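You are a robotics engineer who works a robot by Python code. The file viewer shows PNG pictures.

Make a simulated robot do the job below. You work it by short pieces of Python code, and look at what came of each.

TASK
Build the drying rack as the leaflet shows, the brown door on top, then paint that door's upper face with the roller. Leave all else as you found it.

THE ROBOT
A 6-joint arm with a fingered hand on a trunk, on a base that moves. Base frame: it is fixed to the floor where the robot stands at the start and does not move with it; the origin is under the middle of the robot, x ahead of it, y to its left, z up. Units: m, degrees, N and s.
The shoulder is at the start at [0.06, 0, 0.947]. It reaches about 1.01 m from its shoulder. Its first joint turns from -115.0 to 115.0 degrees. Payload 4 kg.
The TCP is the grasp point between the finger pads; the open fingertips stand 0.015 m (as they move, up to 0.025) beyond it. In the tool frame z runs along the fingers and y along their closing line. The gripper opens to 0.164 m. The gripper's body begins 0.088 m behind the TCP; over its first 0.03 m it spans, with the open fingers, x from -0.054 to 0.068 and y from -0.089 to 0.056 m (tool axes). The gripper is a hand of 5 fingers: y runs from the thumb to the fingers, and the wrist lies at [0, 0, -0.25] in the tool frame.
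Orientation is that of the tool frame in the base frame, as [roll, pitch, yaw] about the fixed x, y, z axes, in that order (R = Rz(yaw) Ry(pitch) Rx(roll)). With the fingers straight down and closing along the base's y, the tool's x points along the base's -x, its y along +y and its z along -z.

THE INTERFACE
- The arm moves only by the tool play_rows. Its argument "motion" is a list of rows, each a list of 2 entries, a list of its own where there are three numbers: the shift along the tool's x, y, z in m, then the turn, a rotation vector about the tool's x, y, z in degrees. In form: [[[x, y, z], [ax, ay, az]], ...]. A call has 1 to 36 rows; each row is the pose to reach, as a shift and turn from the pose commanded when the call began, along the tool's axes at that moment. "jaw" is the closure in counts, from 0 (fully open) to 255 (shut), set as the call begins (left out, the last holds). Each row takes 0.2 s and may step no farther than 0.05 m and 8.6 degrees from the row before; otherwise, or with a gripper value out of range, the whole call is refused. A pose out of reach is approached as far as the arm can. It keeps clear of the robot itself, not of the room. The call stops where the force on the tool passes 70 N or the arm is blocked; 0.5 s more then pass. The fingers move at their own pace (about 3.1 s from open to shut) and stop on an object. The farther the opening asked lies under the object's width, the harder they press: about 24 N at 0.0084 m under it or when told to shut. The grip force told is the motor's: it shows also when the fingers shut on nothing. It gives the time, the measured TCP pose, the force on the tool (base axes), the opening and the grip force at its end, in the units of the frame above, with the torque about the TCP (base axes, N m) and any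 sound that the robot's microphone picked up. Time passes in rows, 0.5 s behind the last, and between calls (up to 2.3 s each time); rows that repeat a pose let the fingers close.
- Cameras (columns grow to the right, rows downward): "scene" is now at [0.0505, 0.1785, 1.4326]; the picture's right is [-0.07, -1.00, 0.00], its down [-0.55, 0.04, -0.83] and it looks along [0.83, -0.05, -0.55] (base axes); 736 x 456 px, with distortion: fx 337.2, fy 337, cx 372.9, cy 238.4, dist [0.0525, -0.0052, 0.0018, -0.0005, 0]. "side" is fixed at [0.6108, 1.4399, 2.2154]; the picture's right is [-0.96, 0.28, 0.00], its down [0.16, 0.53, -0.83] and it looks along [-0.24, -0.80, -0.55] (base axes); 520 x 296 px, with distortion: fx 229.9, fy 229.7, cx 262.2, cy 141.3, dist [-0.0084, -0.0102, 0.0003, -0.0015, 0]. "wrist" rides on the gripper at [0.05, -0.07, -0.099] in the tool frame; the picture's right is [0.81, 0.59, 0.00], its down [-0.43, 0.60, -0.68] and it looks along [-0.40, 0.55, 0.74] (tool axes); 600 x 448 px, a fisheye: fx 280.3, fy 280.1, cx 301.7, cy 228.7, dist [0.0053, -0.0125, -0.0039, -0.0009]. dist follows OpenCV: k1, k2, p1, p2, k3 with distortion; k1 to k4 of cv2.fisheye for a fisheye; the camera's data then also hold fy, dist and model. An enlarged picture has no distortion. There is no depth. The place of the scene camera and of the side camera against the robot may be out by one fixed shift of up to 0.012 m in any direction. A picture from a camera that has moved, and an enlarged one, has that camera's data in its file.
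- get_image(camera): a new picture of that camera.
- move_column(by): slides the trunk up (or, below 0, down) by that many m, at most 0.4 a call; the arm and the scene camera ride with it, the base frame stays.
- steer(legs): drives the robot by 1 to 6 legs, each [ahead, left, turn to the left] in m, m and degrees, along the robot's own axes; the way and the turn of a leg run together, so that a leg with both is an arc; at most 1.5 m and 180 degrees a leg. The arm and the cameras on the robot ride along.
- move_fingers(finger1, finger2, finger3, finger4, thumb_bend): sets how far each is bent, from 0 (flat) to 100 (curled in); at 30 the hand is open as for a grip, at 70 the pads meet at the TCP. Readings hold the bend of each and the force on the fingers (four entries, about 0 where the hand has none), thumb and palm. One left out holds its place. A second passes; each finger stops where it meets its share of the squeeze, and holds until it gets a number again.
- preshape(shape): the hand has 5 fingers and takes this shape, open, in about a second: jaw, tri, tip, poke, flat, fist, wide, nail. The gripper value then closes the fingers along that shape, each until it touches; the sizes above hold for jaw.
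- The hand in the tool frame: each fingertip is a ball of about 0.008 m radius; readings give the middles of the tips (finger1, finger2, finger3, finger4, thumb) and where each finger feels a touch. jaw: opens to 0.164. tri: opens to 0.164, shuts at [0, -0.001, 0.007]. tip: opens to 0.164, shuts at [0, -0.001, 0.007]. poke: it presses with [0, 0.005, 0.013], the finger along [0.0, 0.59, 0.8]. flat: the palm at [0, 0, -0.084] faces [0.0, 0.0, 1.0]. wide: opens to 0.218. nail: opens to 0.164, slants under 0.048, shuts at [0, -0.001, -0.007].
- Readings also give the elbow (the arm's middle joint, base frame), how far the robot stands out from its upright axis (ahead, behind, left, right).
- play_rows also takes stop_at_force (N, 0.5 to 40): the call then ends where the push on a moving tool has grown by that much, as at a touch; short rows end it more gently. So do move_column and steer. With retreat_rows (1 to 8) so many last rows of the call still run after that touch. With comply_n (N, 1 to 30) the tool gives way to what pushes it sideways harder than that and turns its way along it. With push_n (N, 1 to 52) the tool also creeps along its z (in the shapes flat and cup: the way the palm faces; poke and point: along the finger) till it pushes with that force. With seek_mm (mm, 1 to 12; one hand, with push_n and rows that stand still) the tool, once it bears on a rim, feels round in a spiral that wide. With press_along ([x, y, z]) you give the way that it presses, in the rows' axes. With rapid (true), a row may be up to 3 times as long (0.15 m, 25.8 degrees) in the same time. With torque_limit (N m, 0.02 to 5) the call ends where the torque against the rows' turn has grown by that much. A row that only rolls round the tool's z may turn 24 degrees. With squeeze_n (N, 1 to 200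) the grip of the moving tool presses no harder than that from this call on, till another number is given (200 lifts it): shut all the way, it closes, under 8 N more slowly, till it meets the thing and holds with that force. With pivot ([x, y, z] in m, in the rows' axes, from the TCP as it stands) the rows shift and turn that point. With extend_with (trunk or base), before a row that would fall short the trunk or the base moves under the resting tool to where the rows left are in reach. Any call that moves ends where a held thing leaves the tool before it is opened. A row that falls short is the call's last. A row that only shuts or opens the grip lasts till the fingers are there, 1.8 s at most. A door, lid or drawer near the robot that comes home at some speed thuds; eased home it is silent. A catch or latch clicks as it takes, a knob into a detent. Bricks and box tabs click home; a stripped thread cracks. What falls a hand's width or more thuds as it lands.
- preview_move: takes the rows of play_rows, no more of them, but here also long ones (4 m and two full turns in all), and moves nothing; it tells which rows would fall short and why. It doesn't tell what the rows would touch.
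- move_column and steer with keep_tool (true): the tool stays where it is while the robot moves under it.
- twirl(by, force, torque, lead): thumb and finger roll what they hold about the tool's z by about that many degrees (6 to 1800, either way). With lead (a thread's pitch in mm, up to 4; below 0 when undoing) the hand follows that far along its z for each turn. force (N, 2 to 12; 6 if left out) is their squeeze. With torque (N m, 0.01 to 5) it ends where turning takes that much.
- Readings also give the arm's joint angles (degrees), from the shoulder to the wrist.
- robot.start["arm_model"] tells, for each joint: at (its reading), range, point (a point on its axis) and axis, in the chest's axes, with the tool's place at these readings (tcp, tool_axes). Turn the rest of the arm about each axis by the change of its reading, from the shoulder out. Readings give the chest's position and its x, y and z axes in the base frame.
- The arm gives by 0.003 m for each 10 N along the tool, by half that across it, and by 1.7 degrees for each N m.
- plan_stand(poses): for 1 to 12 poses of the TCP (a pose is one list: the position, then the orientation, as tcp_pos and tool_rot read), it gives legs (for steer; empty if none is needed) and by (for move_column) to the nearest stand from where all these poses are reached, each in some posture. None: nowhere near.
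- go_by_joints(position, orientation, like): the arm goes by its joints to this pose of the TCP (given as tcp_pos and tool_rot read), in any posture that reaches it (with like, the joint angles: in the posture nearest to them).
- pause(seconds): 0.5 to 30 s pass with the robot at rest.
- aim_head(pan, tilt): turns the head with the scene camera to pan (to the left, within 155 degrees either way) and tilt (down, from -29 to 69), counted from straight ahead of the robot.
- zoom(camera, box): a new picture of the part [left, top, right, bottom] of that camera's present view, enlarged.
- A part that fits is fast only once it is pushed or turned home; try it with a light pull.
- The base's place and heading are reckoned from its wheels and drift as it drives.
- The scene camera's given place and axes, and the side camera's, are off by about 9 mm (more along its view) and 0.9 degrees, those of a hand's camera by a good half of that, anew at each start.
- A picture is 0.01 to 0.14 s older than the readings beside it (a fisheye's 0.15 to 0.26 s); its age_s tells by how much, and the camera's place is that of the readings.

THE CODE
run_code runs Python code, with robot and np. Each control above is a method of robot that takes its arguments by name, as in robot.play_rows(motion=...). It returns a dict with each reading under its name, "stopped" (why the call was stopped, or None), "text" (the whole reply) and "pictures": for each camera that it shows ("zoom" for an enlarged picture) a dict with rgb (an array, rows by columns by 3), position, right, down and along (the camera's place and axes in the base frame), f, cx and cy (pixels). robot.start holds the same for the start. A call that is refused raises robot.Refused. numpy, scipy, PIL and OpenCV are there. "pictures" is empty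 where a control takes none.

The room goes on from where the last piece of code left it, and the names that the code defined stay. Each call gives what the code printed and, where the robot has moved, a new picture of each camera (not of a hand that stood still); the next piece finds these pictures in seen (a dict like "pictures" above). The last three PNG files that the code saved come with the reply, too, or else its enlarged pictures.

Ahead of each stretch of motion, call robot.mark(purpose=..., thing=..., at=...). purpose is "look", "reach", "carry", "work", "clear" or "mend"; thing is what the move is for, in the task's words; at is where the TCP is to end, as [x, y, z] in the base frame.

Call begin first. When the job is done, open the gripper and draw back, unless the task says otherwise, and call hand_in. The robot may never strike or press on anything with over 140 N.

Request:
begin()

```text
The code runs in /workdir/runs/start0.
t: 0.0
tcp_pos: [0.4474, -0.2613, 0.9809]
tool_rot: [-180.0, 0.0, 179.9]
force: [0.1, -0.2, -0.3]
ft_torque: [-0.03, 0.03, 0.03]
grip_width: 0.1641
grip_force: 0.1
shape: jaw
bend: [30.0, 30.0, 30.0, 30.0, 30.0]
finger forces: [0.0, 0.0, 0.0, 0.1, 0.1, 0.0]
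fingertips: [[0.0847, -0.0282, 0.0074], [0.0529, 0.0736, 0.0066], [-0.0529, 0.073, 0.007], [-0.0848, -0.0272, 0.0068], [0.0004, -0.0897, 0.0073]]
joint angles: [34.0, 4.4, 0.0, 100.1, 0.0, 75.4, -123.9]
elbow: [0.1149, -0.0374, 1.2967]
trunk travel left (down, up): [-0.475, 0.515]
robot x, y, heading: [-0.0003, -0.0008, 0.1]
stands out: [0.545, 0.308, 0.308, 0.36]
chest position: [0.0012, -0.0006, 0.9464]
chest axes: [[1.0, 0.0, -0.0008], [0.0, 1.0, -0.0001], [0.0008, 0.0001, 1.0]]
head pan, tilt: [-3.7, 33.4]
at 0 s; pictures: scene, wrist, side
```

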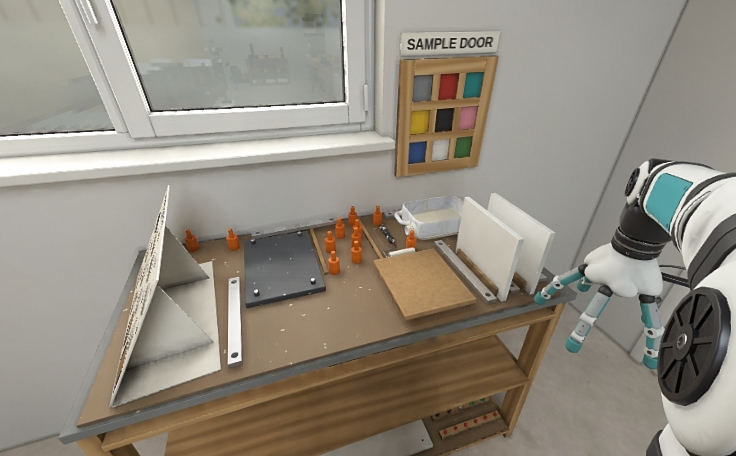

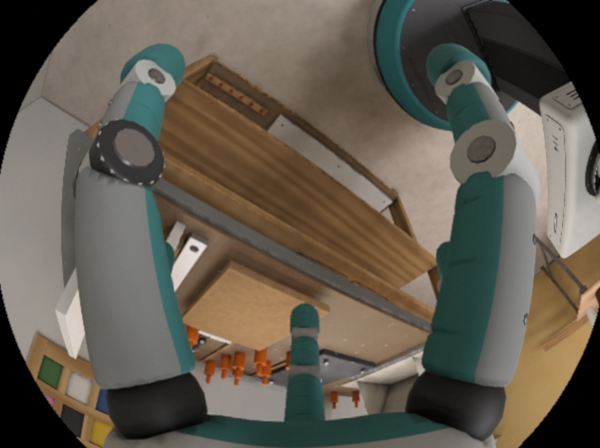

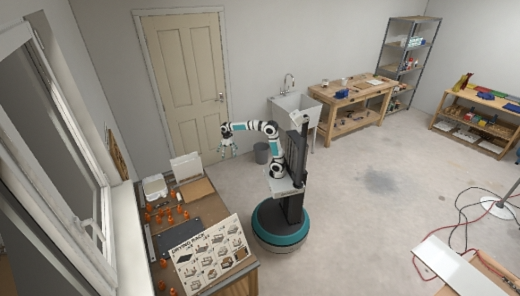

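```python
print(robot.start.keys())
print(robot.start['arm_model'])
from PIL import Image
def save(p,name,scale=1):
    im=Image.fromarray(np.asarray(p['rgb']).astype('uint8'))
    if scale!=1: im=im.resize((int(im.width*scale),int(im.height*scale)),Image.LANCZOS)
    im.save(name)
r=robot.zoom(camera='side',box=[160,205,260,296])
print(r['text'])
p=r['pictures']['zoom']; print(p.keys(), p['rgb'].shape)
save(p,'z1.png')
r=robot.zoom(camera='scene',box=[215,190,420,330]); save(r['pictures']['zoom'],'z2.png')
r=robot.zoom(camera='scene',box=[370,185,575,325]); save(r['pictures']['zoom'],'z3.png')
for k,v in robot.start['pictures'].items(): print(k,{a:b for a,b in v.items() if a!='rgb'})
```

```text
dict_keys(['stopped', 'text', 't', 'tcp_pos', 'tool_rot', 'force', 'ft_torque', 'grip_width', 'grip_force', 'shape', 'bend', 'finger forces', 'fingertips', 'joint angles', 'elbow', 'trunk travel left (down, up)', 'robot x, y, heading', 'stands out', 'chest position', 'chest axes', 'head pan, tilt', 'pictures', 'arm_model'])
{'at': [33.95, 4.44, 0.0, 100.12, 0.0, 75.43, -123.95], 'range': [[-112.0, 112.0], [-18.0, 155.0], [0.0, 0.0], [2.0, 147.0], [-164.0, 164.0], [-81.0, 81.0], [-172.0, 172.0]], 'point': [[0.0593, -0.0001, -0.0996], [0.0593, -0.0001, 0.0004], [0.066, -0.0047, 0.1059], [0.1139, -0.0371, 0.3491], [0.2259, -0.1125, 0.3544], [0.4466, -0.2611, 0.2854], [0.4467, -0.2611, 0.2154]], 'axis': [[0.0008, 0.0001, -1.0], [0.5585, 0.8295, 0.0005], [0.0, 0.0, 0.0], [0.5585, 0.8295, 0.0005], [0.803, -0.5405, -0.2509], [0.5585, 0.8295, 0.0004], [0.0008, 0.0, -1.0]], 'slides': [False, False, False, False, False, False, False], 'tcp': [0.4468, -0.2611, 0.0354], 'tool_axes': [[-1.0, 0.0001, -0.0008], [0.0001, 1.0, 0.0], [0.0008, 0.0, -1.0]]}
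3.20 times; it has an f, cx and cy of its own
dict_keys(['position', 'right', 'down', 'along', 'f', 'cx', 'cy', 'age_s', 'rgb']) (295, 520, 3)
scene {'position': array([0.0505, 0.1785, 1.4326]), 'right': array([-6.500e-02, -9.979e-01,  1.000e-04]), 'down': array([-0.5493,  0.0357, -0.8349]), 'along': array([ 0.8331, -0.0544, -0.5505]), 'f': 337.2, 'cx': 372.9, 'cy': 238.4, 'fy': 337.0, 'dist': array([ 0.0525, -0.0052,  0.0018, -0.0005,  0.    ]), 'model': 'radial', 'age_s': 0.041}
wrist {'position': array([ 0.3978, -0.3298,  1.0782]), 'right': array([-8.088e-01,  5.880e-01,  5.000e-04]), 'down': array([0.4332, 0.5952, 0.6769]), 'along': array([ 0.3978,  0.5477, -0.7361]), 'f': 280.3, 'cx': 301.7, 'cy': 228.7, 'fy': 280.1, 'dist': array([ 0.0053, -0.0125, -0.0039, -0.0009]), 'model': 'fisheye', 'age_s': 0.223}
side {'position': array([0.6108, 1.4399, 2.2154]), 'right': array([-0.9592,  0.2827,  0.    ]), 'down': array([ 0.1565,  0.5311, -0.8327]), 'along': array([-0.2354, -0.7987, -0.5537]), 'f': 229.9, 'cx': 262.2, 'cy': 141.3, 'fy': 229.7, 'dist': array([-0.0084, -0.0102,  0.0003, -0.0015,  0.    ]), 'model': 'radial', 'age_s': 0.055}
at 0 s; pictures: z1.png, z2.png, z3.png
```

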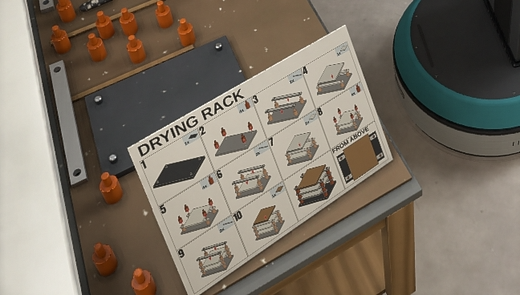

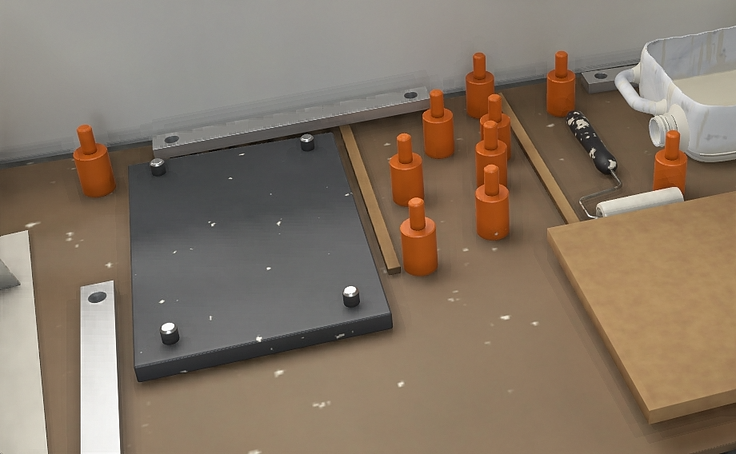

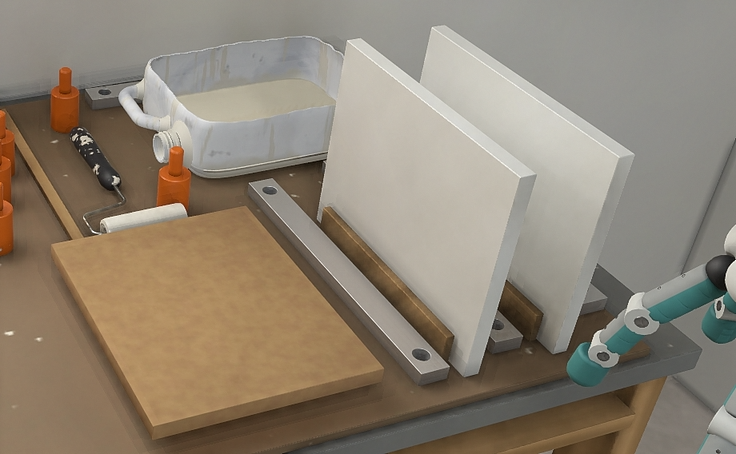

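```python
def zoom(cam,box,name=None,scale=1):
    r=robot.zoom(camera=cam,box=box); p=r['pictures']['zoom']
    if name: save(p,name,scale)
    return p
p=zoom('side',[168,238,218,280],'z1.png',2.2)
p=zoom('side',[205,212,255,254],'z2.png',2.2)
p=zoom('side',[175,254,225,296],'z3.png',2.2)
```

```text
at 0 s; pictures: z1.png, z2.png, z3.png
```

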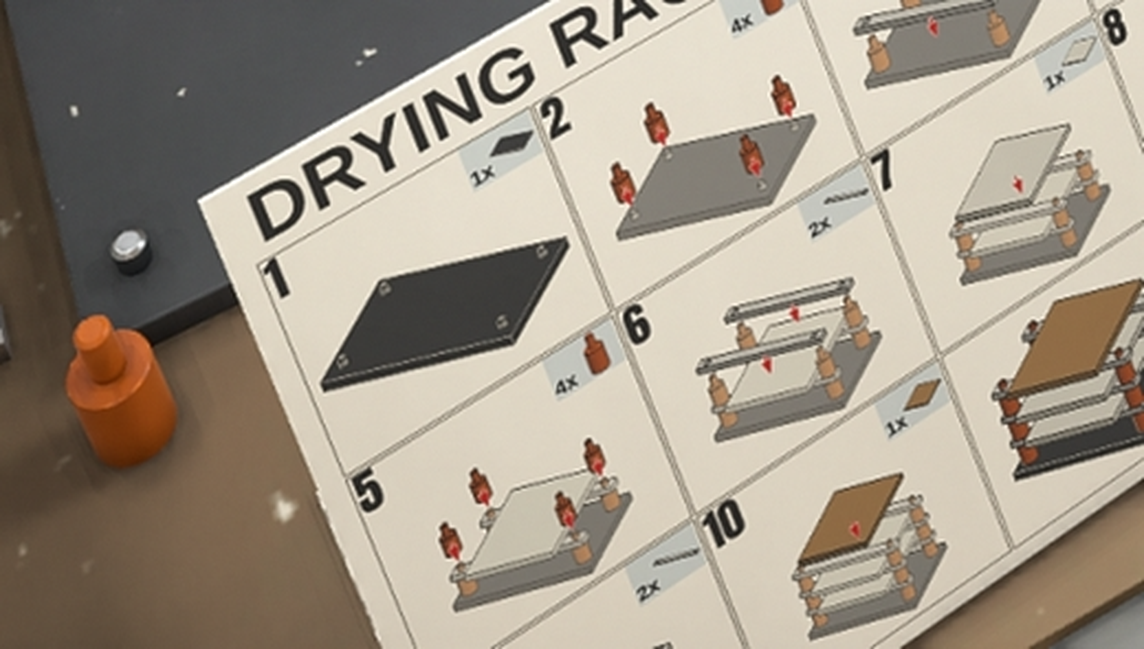

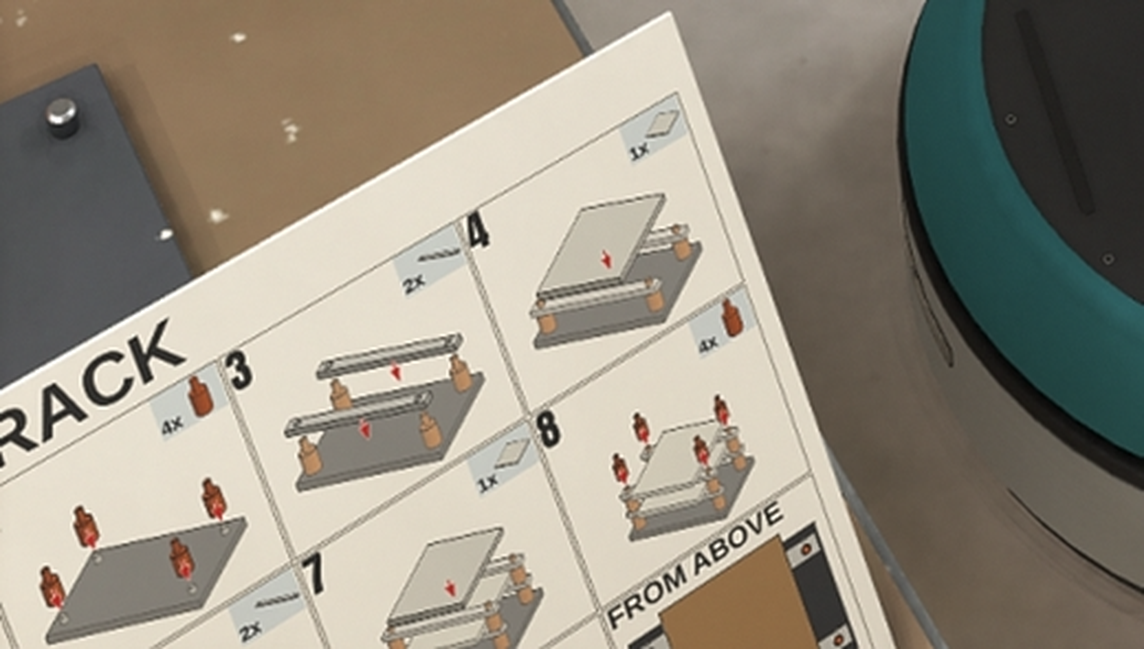

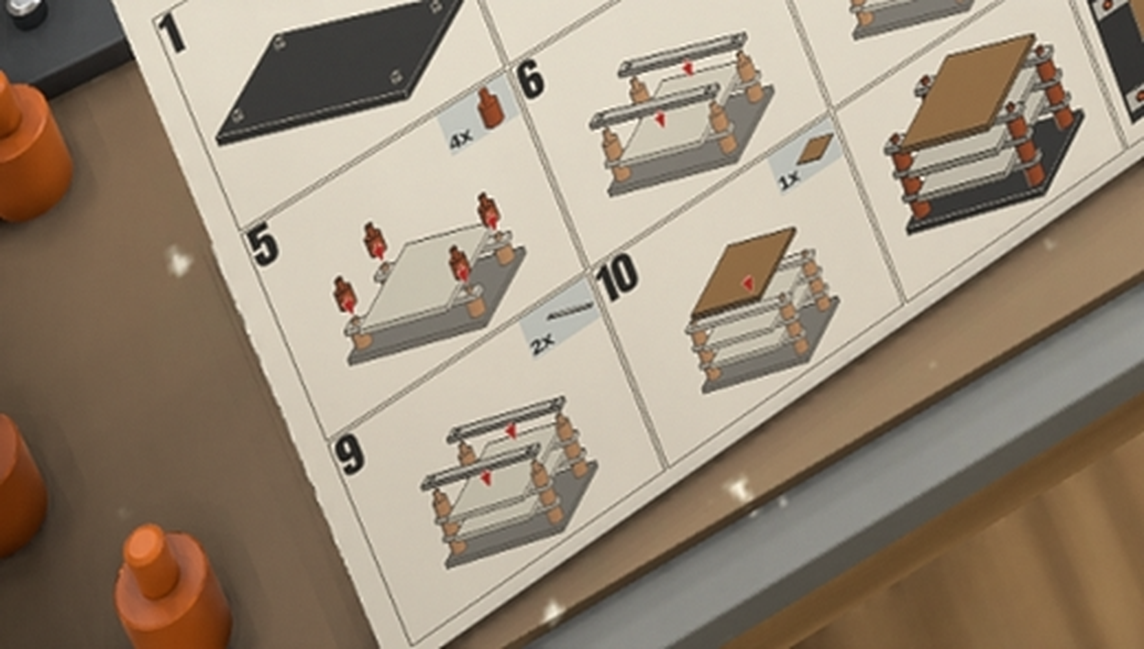

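```python
p=zoom('side',[205,240,250,276],'z1.png',2.2)
p=zoom('side',[135,140,225,230],'z2.png',2.2)
p=zoom('side',[130,195,200,290],'z3.png',2.2)
```

```text
at 0 s; pictures: z1.png, z2.png, z3.png
```

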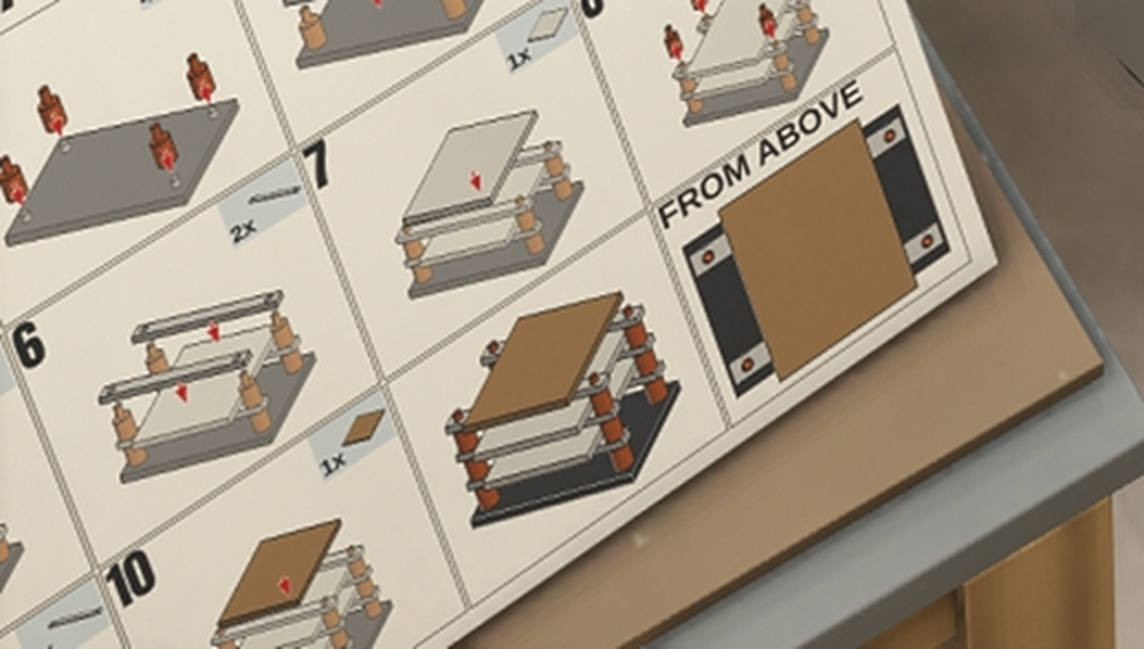

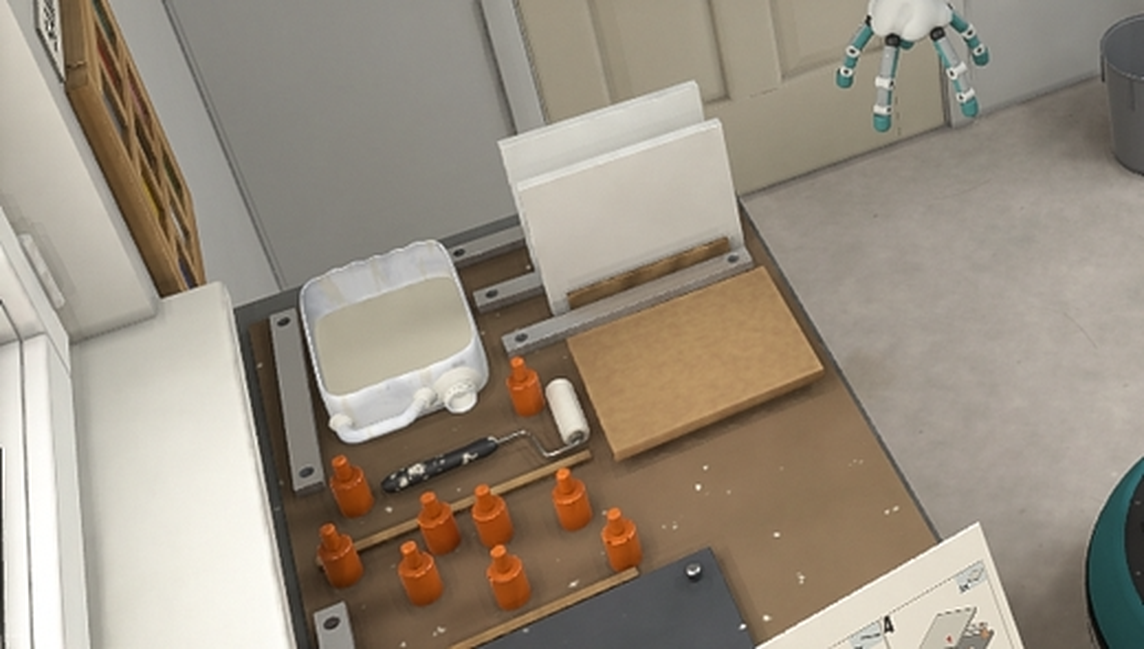

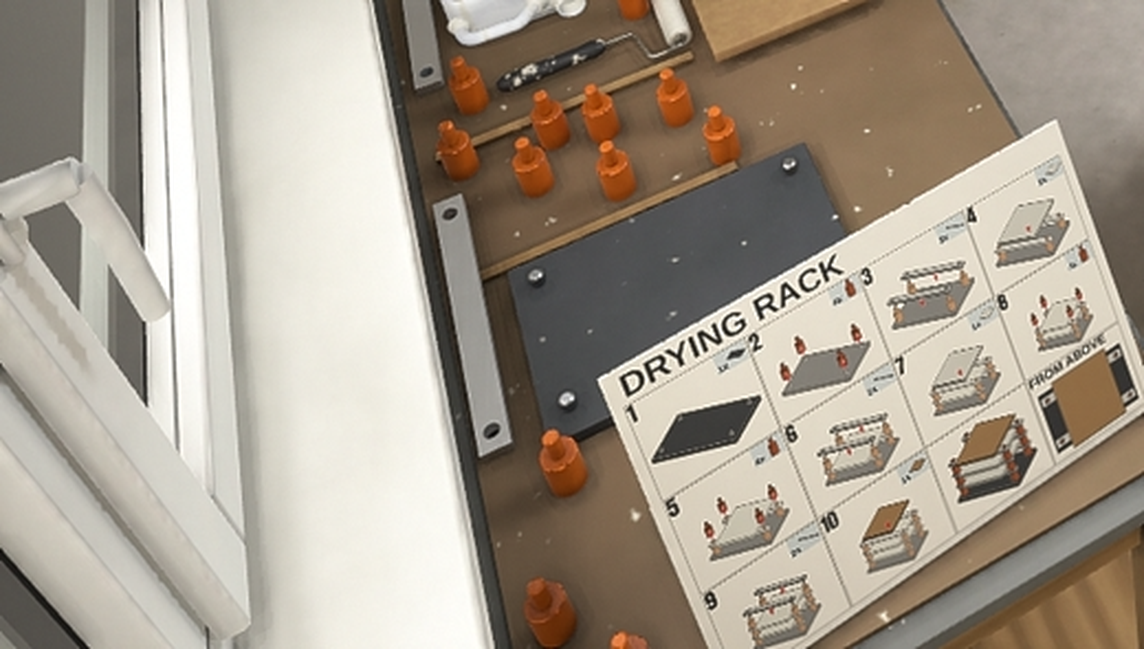

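```python
import cv2, pickle
Z={}
Z['s_plate']=zoom('scene',[225,215,348,310],'z1.png',1.6)
Z['s_sp']=zoom('scene',[310,200,433,280],'z2.png',1.6)
Z['s_left']=zoom('scene',[150,205,273,285],'z3.png',1.6)
for k,v in Z.items(): print(k,{a:b for a,b in v.items() if a!='rgb'},v['rgb'].shape)
```

```text
s_plate {'position': array([0.0505, 0.1785, 1.4326]), 'right': array([-6.500e-02, -9.979e-01,  1.000e-04]), 'down': array([-0.5493,  0.0357, -0.8349]), 'along': array([ 0.8331, -0.0544, -0.5505]), 'f': 1615.6, 'cx': 778.0, 'cy': 112.2, 'age_s': 0.041} (454, 736, 3)
s_sp {'position': array([0.0505, 0.1785, 1.4326]), 'right': array([-6.500e-02, -9.979e-01,  1.000e-04]), 'down': array([-0.5493,  0.0357, -0.8349]), 'along': array([ 0.8331, -0.0544, -0.5505]), 'f': 1915.7, 'cx': 375.7, 'cy': 218.0, 'age_s': 0.041} (454, 736, 3)
s_left {'position': array([0.0505, 0.1785, 1.4326]), 'right': array([-6.500e-02, -9.979e-01,  1.000e-04]), 'down': array([-0.5493,  0.0357, -0.8349]), 'along': array([ 0.8331, -0.0544, -0.5505]), 'f': 1923.7, 'cx': 1272.9, 'cy': 190.1, 'age_s': 0.041} (454, 736, 3)
at 0 s; pictures: z1.png, z2.png, z3.png
```

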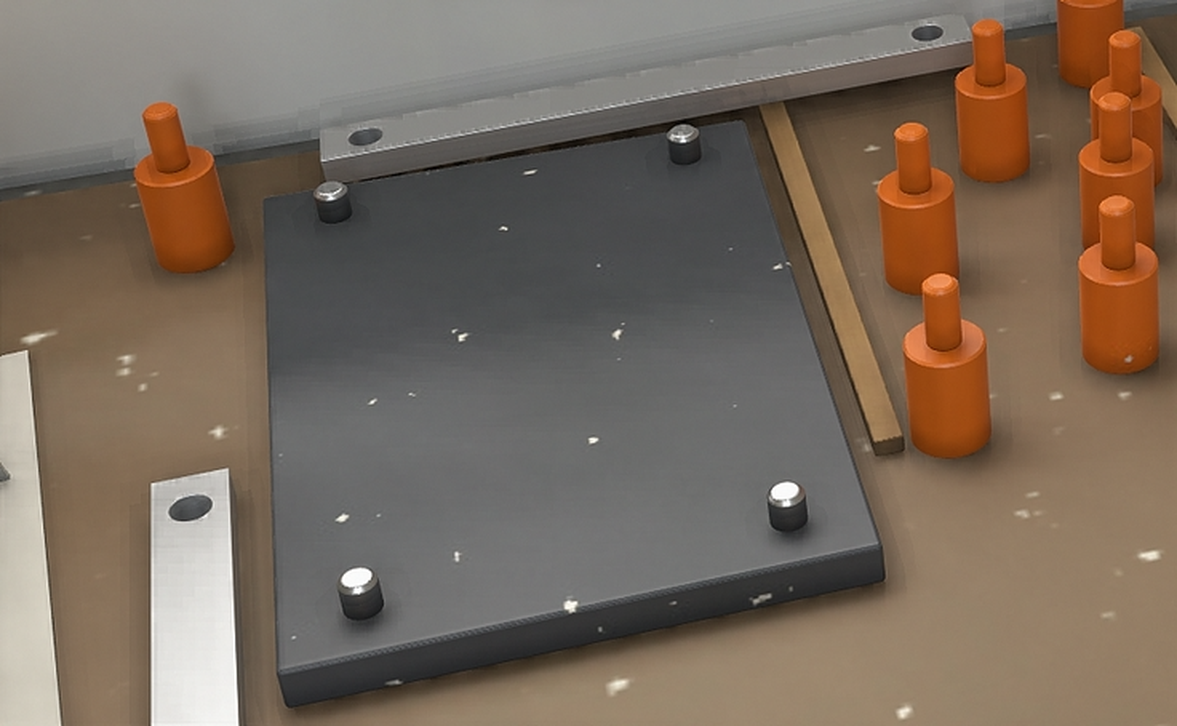

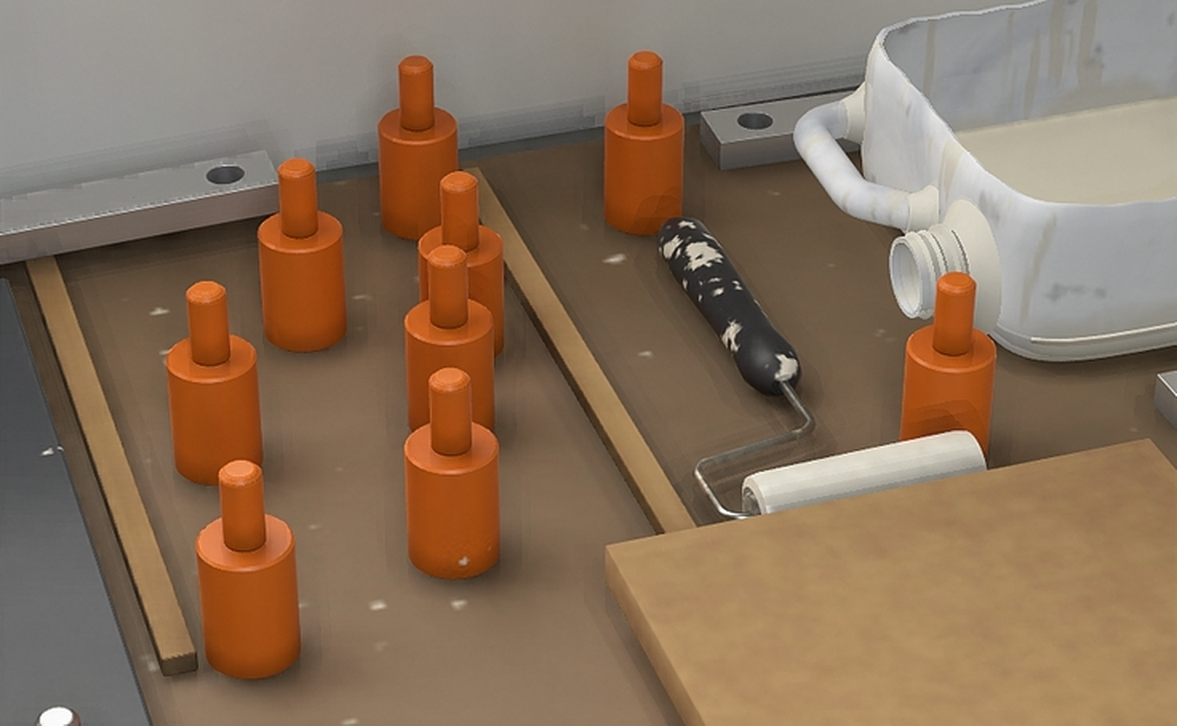

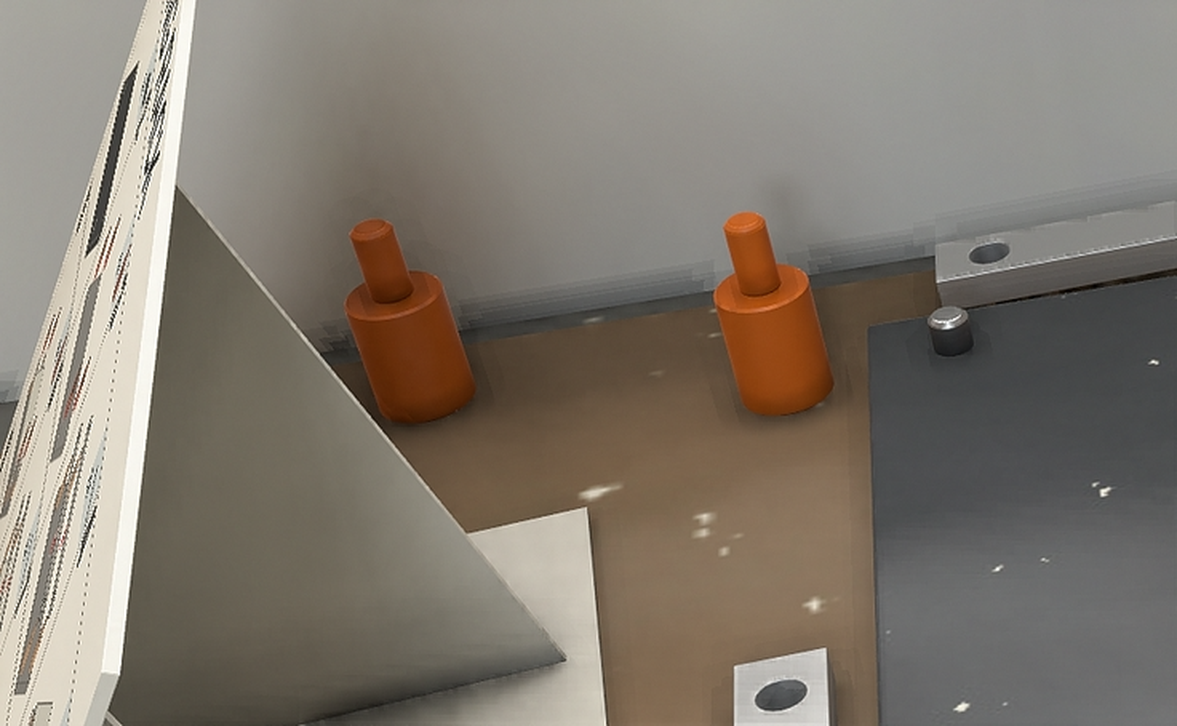

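```python
Z['s_brown']=zoom('scene',[365,238,488,322],'z1.png',1.6)
Z['s_doorsb']=zoom('scene',[450,235,573,315],'z2.png',1.6)
Z['s_doorst']=zoom('scene',[445,180,568,260],'z3.png',1.6)
```

```text
at 0 s; pictures: z1.png, z2.png, z3.png
```

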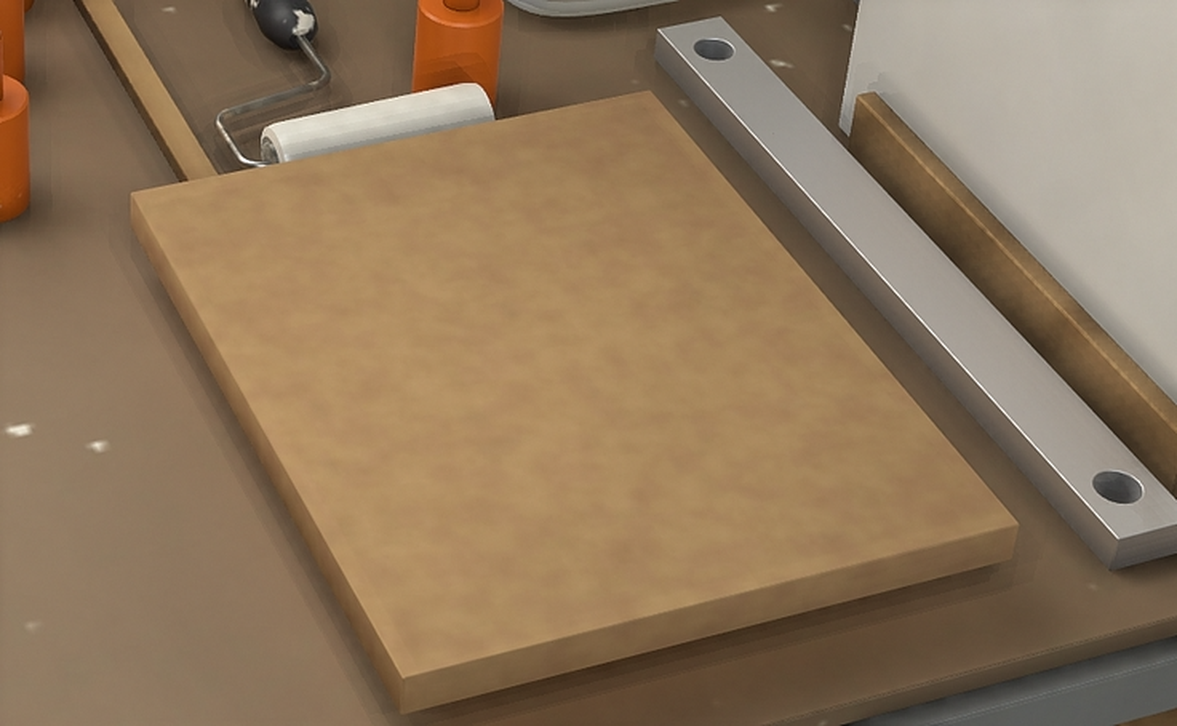

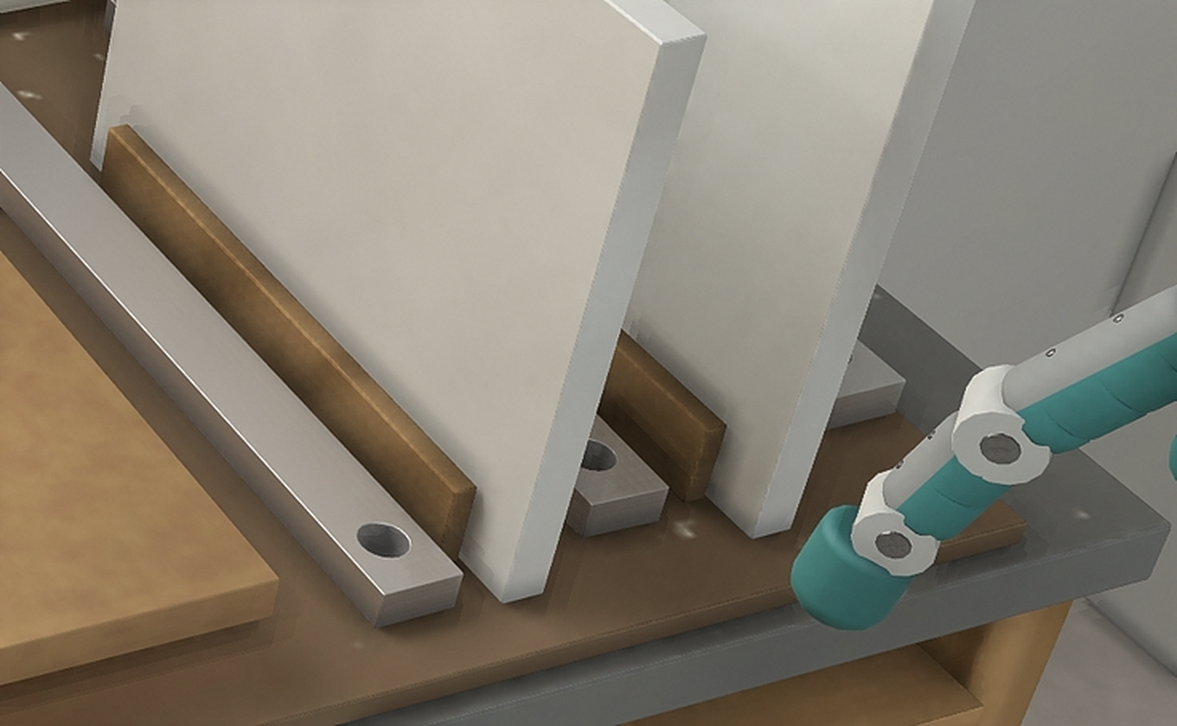

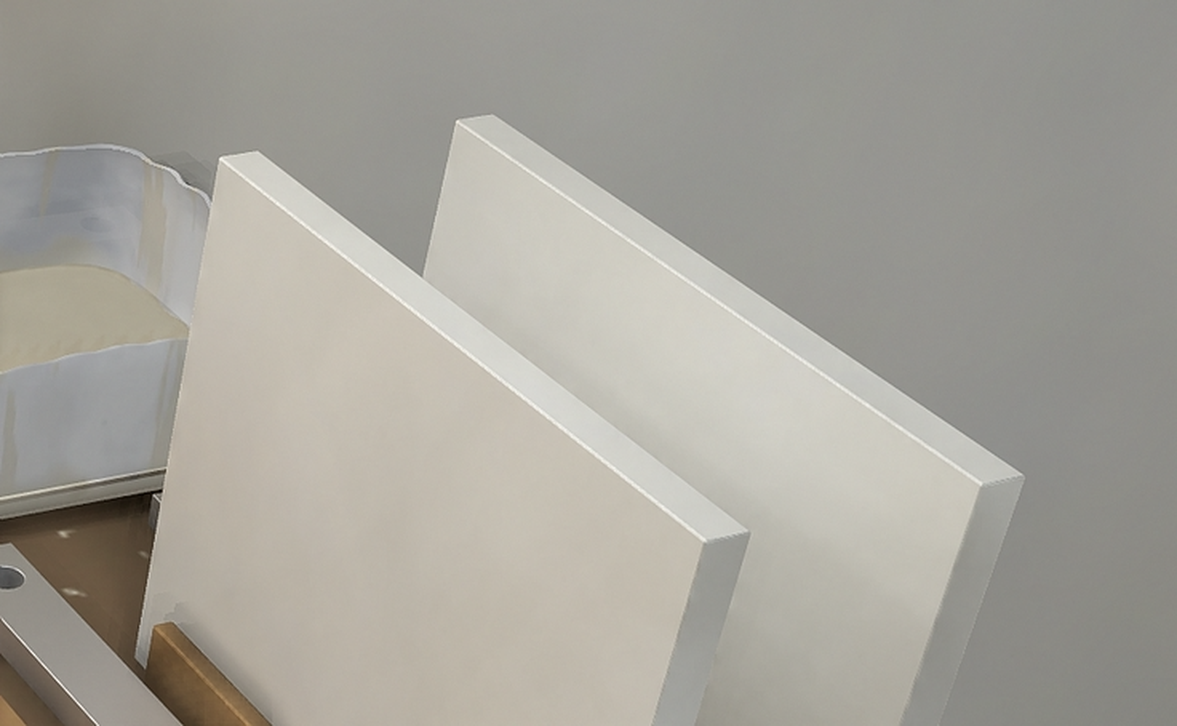

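```python
Z['d_doors']=zoom('side',[150,148,237,198],'z1.png',2.2)
Z['d_mid']=zoom('side',[125,185,212,235],'z2.png',2.2)
Z['d_left']=zoom('side',[125,246,212,296],'z3.png',2.2)
```

```text
at 0 s; pictures: z1.png, z2.png, z3.png
```

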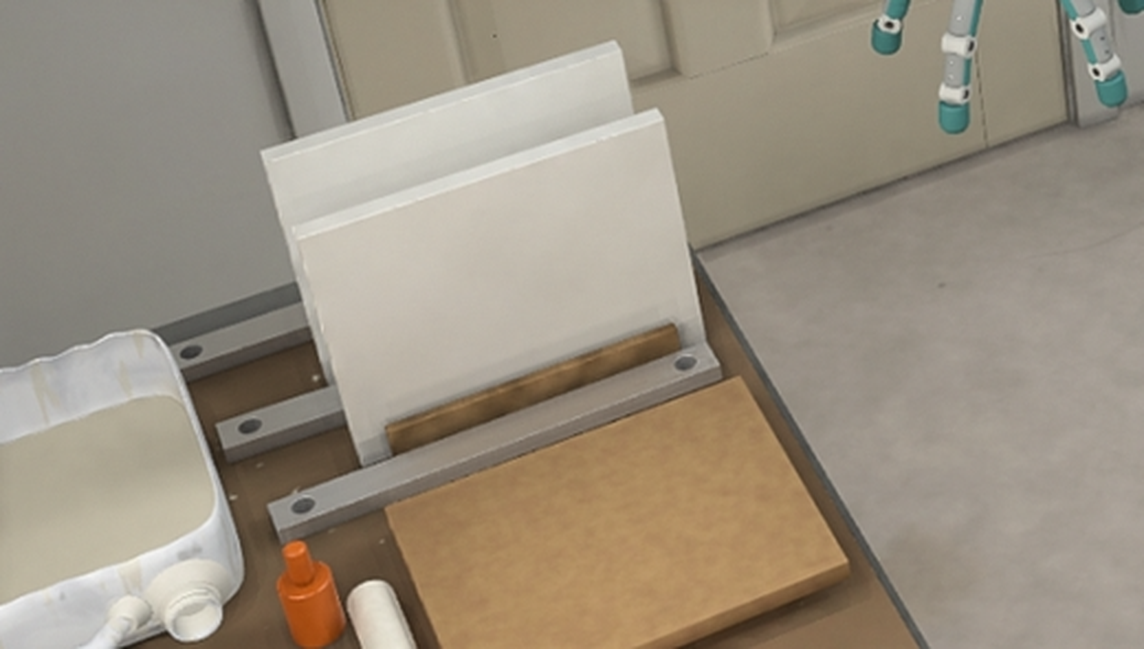

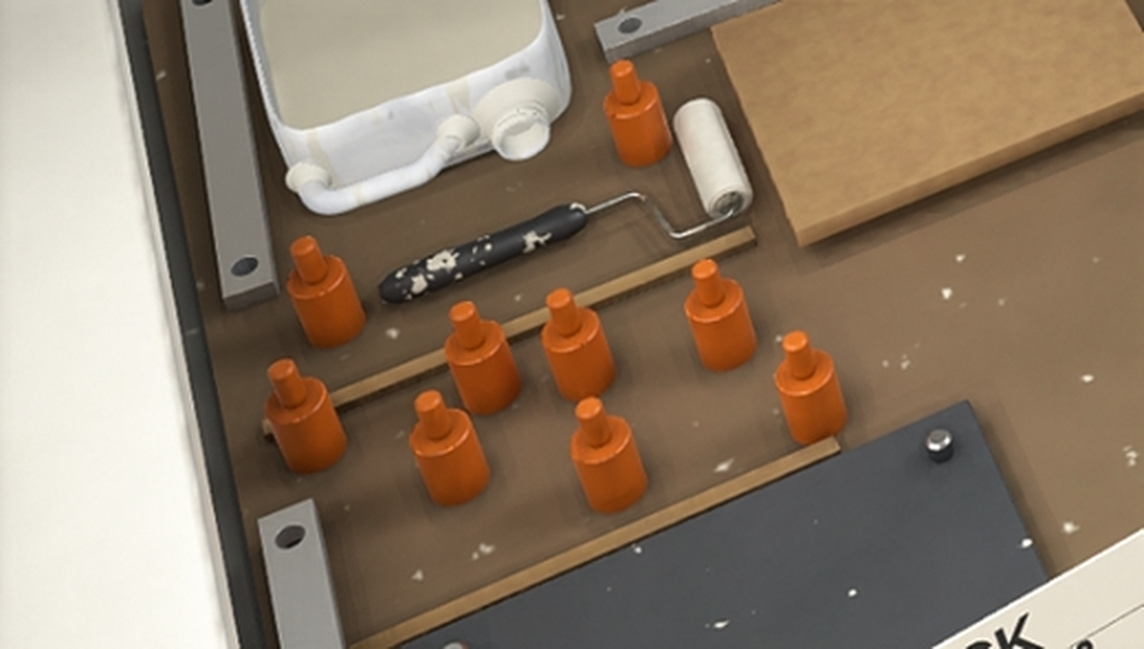

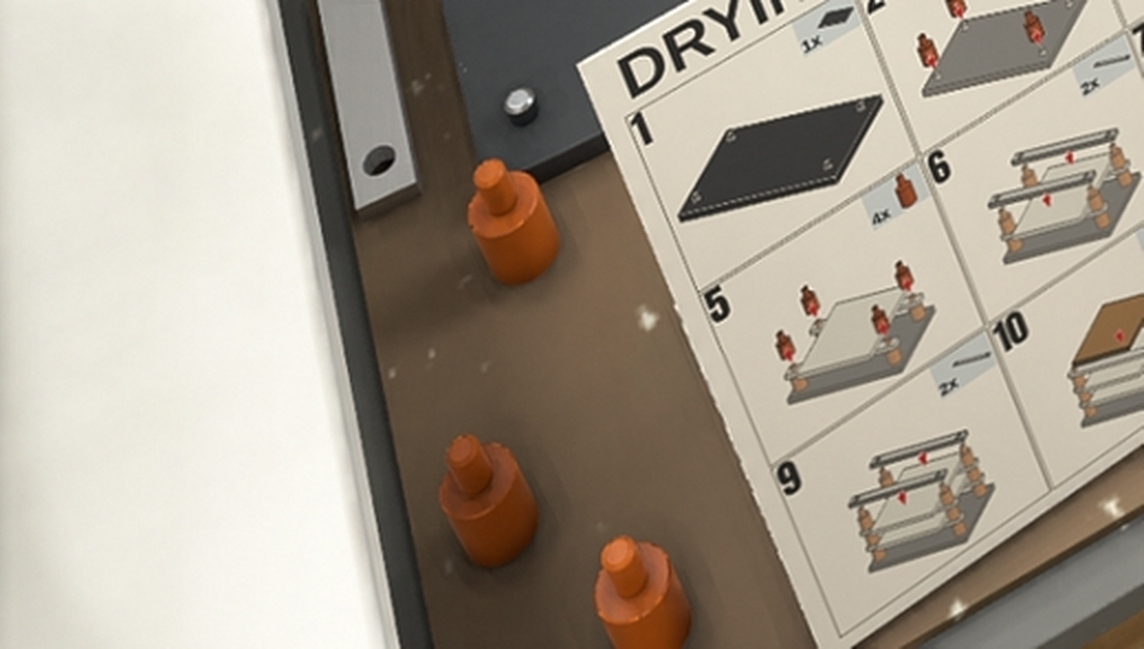

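```python
np.set_printoptions(precision=4,suppress=True,linewidth=160)
from scipy.spatial.transform import Rotation as Rot
from scipy.optimize import least_squares
def camR(p): return np.array([p['right'],p['down'],p['along']]).T
def ray(p,uv,s=1):
    u=(uv[0]+0.5)/s-0.5; v=(uv[1]+0.5)/s-0.5
    if p.get('model')=='fisheye':
        K=np.array([[p['f'],0,p['cx']],[0,p['fy'],p['cy']],[0,0,1.]])
        xd=(u-p['cx'])/p['f']; yd=(v-p['cy'])/p['fy']; td=np.hypot(xd,yd); k=p['dist']; t=td
        for _ in range(30): t=td/(1+k[0]*t**2+k[1]*t**4+k[2]*t**6+k[3]*t**8)
        d=np.array([np.sin(t)*xd/td,np.sin(t)*yd/td,np.cos(t)])
    elif 'dist' in p:
        K=np.array([[p['f'],0,p['cx']],[0,p['fy'],p['cy']],[0,0,1.]])
        q=cv2.undistortPoints(np.array([[[u,v]]],float),K,np.array(p['dist']))[0,0]; d=np.array([q[0],q[1],1])
    else: d=np.array([(u-p['cx'])/p['f'],(v-p['cy'])/p['f'],1])
    d=camR(p)@d
    return np.array(p['position'],float),d/np.linalg.norm(d)
def tri(rs):
    A=np.zeros((3,3));b=np.zeros(3)
    for o,d in rs:
        M=np.eye(3)-np.outer(d,d);A+=M;b+=M@o
    x=np.linalg.solve(A,b)
    return x,[np.linalg.norm(np.cross(x-o,d)) for o,d in rs]
def onz(r,z):
    o,d=r; return o+d*(z-o[2])/d[2]
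M0={
'A':[('s_sp',(416,64)),('d_mid',(283,368))],
'B':[('s_sp',(645,60)),('d_mid',(304,245))],
'C':[('s_sp',(296,167)),('d_mid',(429,399))],
'D':[('s_sp',(458,180)),('d_mid',(463,310))],
'E':[('s_sp',(447,254)),('d_mid',(559,297))],
'F':[('s_sp',(206,290)),('d_mid',(588,405))],
'G':[('s_sp',(450,377)),('d_mid',(705,268))],
'H':[('s_sp',(239,470)),('d_mid',(796,340))],
'I':[('s_sp',(956,281)),('d_mid',(622,68))],
'J':[('s_left',(744,221)),('d_left',(490,172))],
'K':[('s_left',(371,229)),('d_left',(463,448))],
'stud_fl':[('s_plate',(330,189)),('d_left',(519,100))],
'stud_nr':[('s_plate',(786,490)),('d_mid',(938,439))],
'barback_l':[('s_plate',(365,136)),('d_left',(379,160))],
'barback_r':[('s_plate',(927,33)),('d_mid',(290,537))],
'bartray_l':[('s_sp',(755,121)),('d_mid',(244,266))],
'bar1_far':[('s_brown',(713,49)),('d_doors',(302,505))],
'bar1_near':[('s_brown',(1118,487)),('d_doors',(685,363))],
'brown_fl':[('s_brown',(131,193)),('d_mid',(800,230))],
'brown_fr':[('s_brown',(651,90)),('d_doors',(386,508))],
'brown_nr':[('s_brown',(1018,524)),('d_doors',(739,376))],
'brown_nl':[('s_brown',(403,678)),('d_doors',(848,560))],
'd1_fl':[('s_doorst',(219,158)),('d_doors',(297,239))],
'd1_nl':[('s_doorst',(704,543)),('d_doors',(662,118))],
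'd2_fl':[('s_doorst',(457,121)),('d_doors',(265,160))],
'd2_nl':[('s_doorst',(981,486)),('d_doors',(619,49))],
'd1_nlb':[('s_doorsb',(503,603))],
}
SC=lambda k:1.6 if k[0]=='s' else 2.2
for k,v in M0.items():
    if len(v)>1:
        x,e=tri([ray(Z[a],b,SC(a)) for a,b in v]); print(k,x,np.round(e,4))
```

```text
A [1.0978 0.1783 0.88  ] [0.0055 0.0055]
B [1.0963 0.0897 0.8804] [0.0064 0.0064]
C [1.0188 0.2231 0.881 ] [0.0048 0.0048]
D [1.0052 0.1648 0.8816] [0.0052 0.0052]
E [0.9539 0.1701 0.8818] [0.0048 0.0048]
F [0.9353 0.2521 0.8819] [0.0045 0.0045]
G [0.8752 0.1714 0.8827] [0.0039 0.0039]
H [0.8264 0.2381 0.883 ] [0.0031 0.0031]
I [ 0.9245 -0.0026  0.8832] [0.0059 0.0059]
J [0.9715 0.5598 0.8788] [0.0018 0.0018]
K [0.9748 0.6853 0.8782] [0.0015 0.0015]
stud_fl [0.9709 0.4989 0.8382] [0.0022 0.0022]
stud_nr [0.7592 0.2928 0.8425] [0.002 0.002]
barback_l [1.0388 0.5017 0.8221] [0.0029 0.0029]
barback_r [1.0978 0.2549 0.8333] [0.0051 0.0051]
bartray_l [1.1493 0.0394 0.8229] [0.0072 0.0072]
bar1_far [ 0.9343 -0.1015  0.8265] [0.0074 0.0074]
bar1_near [ 0.687  -0.1656  0.8313] [0.0062 0.0062]
brown_fl [0.8282 0.1239 0.8475] [0.0041 0.0041]
brown_fr [ 0.8789 -0.0632  0.8469] [0.0058 0.0058]
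brown_nr [ 0.6523 -0.1198  0.8513] [0.0057 0.0057]
brown_nl [0.6026 0.0661 0.8512] [0.0034 0.0034]
d1_fl [ 0.9021 -0.1433  1.0064] [0.0081 0.0081]
d1_nl [ 0.6742 -0.1998  1.0103] [0.0083 0.0083]
d2_fl [ 0.9238 -0.2283  1.0074] [0.0097 0.0097]
d2_nl [ 0.6973 -0.2847  1.0101] [0.0094 0.0094]
at 0 s; pictures: none, as the robot has not moved
```

```python
import time
Z['s_hand']=zoom('scene',[520,225,730,360],'z1.png',1.6)
Z['d_hand']=zoom('side',[185,115,272,165],'z2.png',2.2)
Z['d_robot']=zoom('side',[170,110,370,270],'z3.png',2.2)
```

```text
at 0 s; pictures: z1.png, z2.png, z3.png
```

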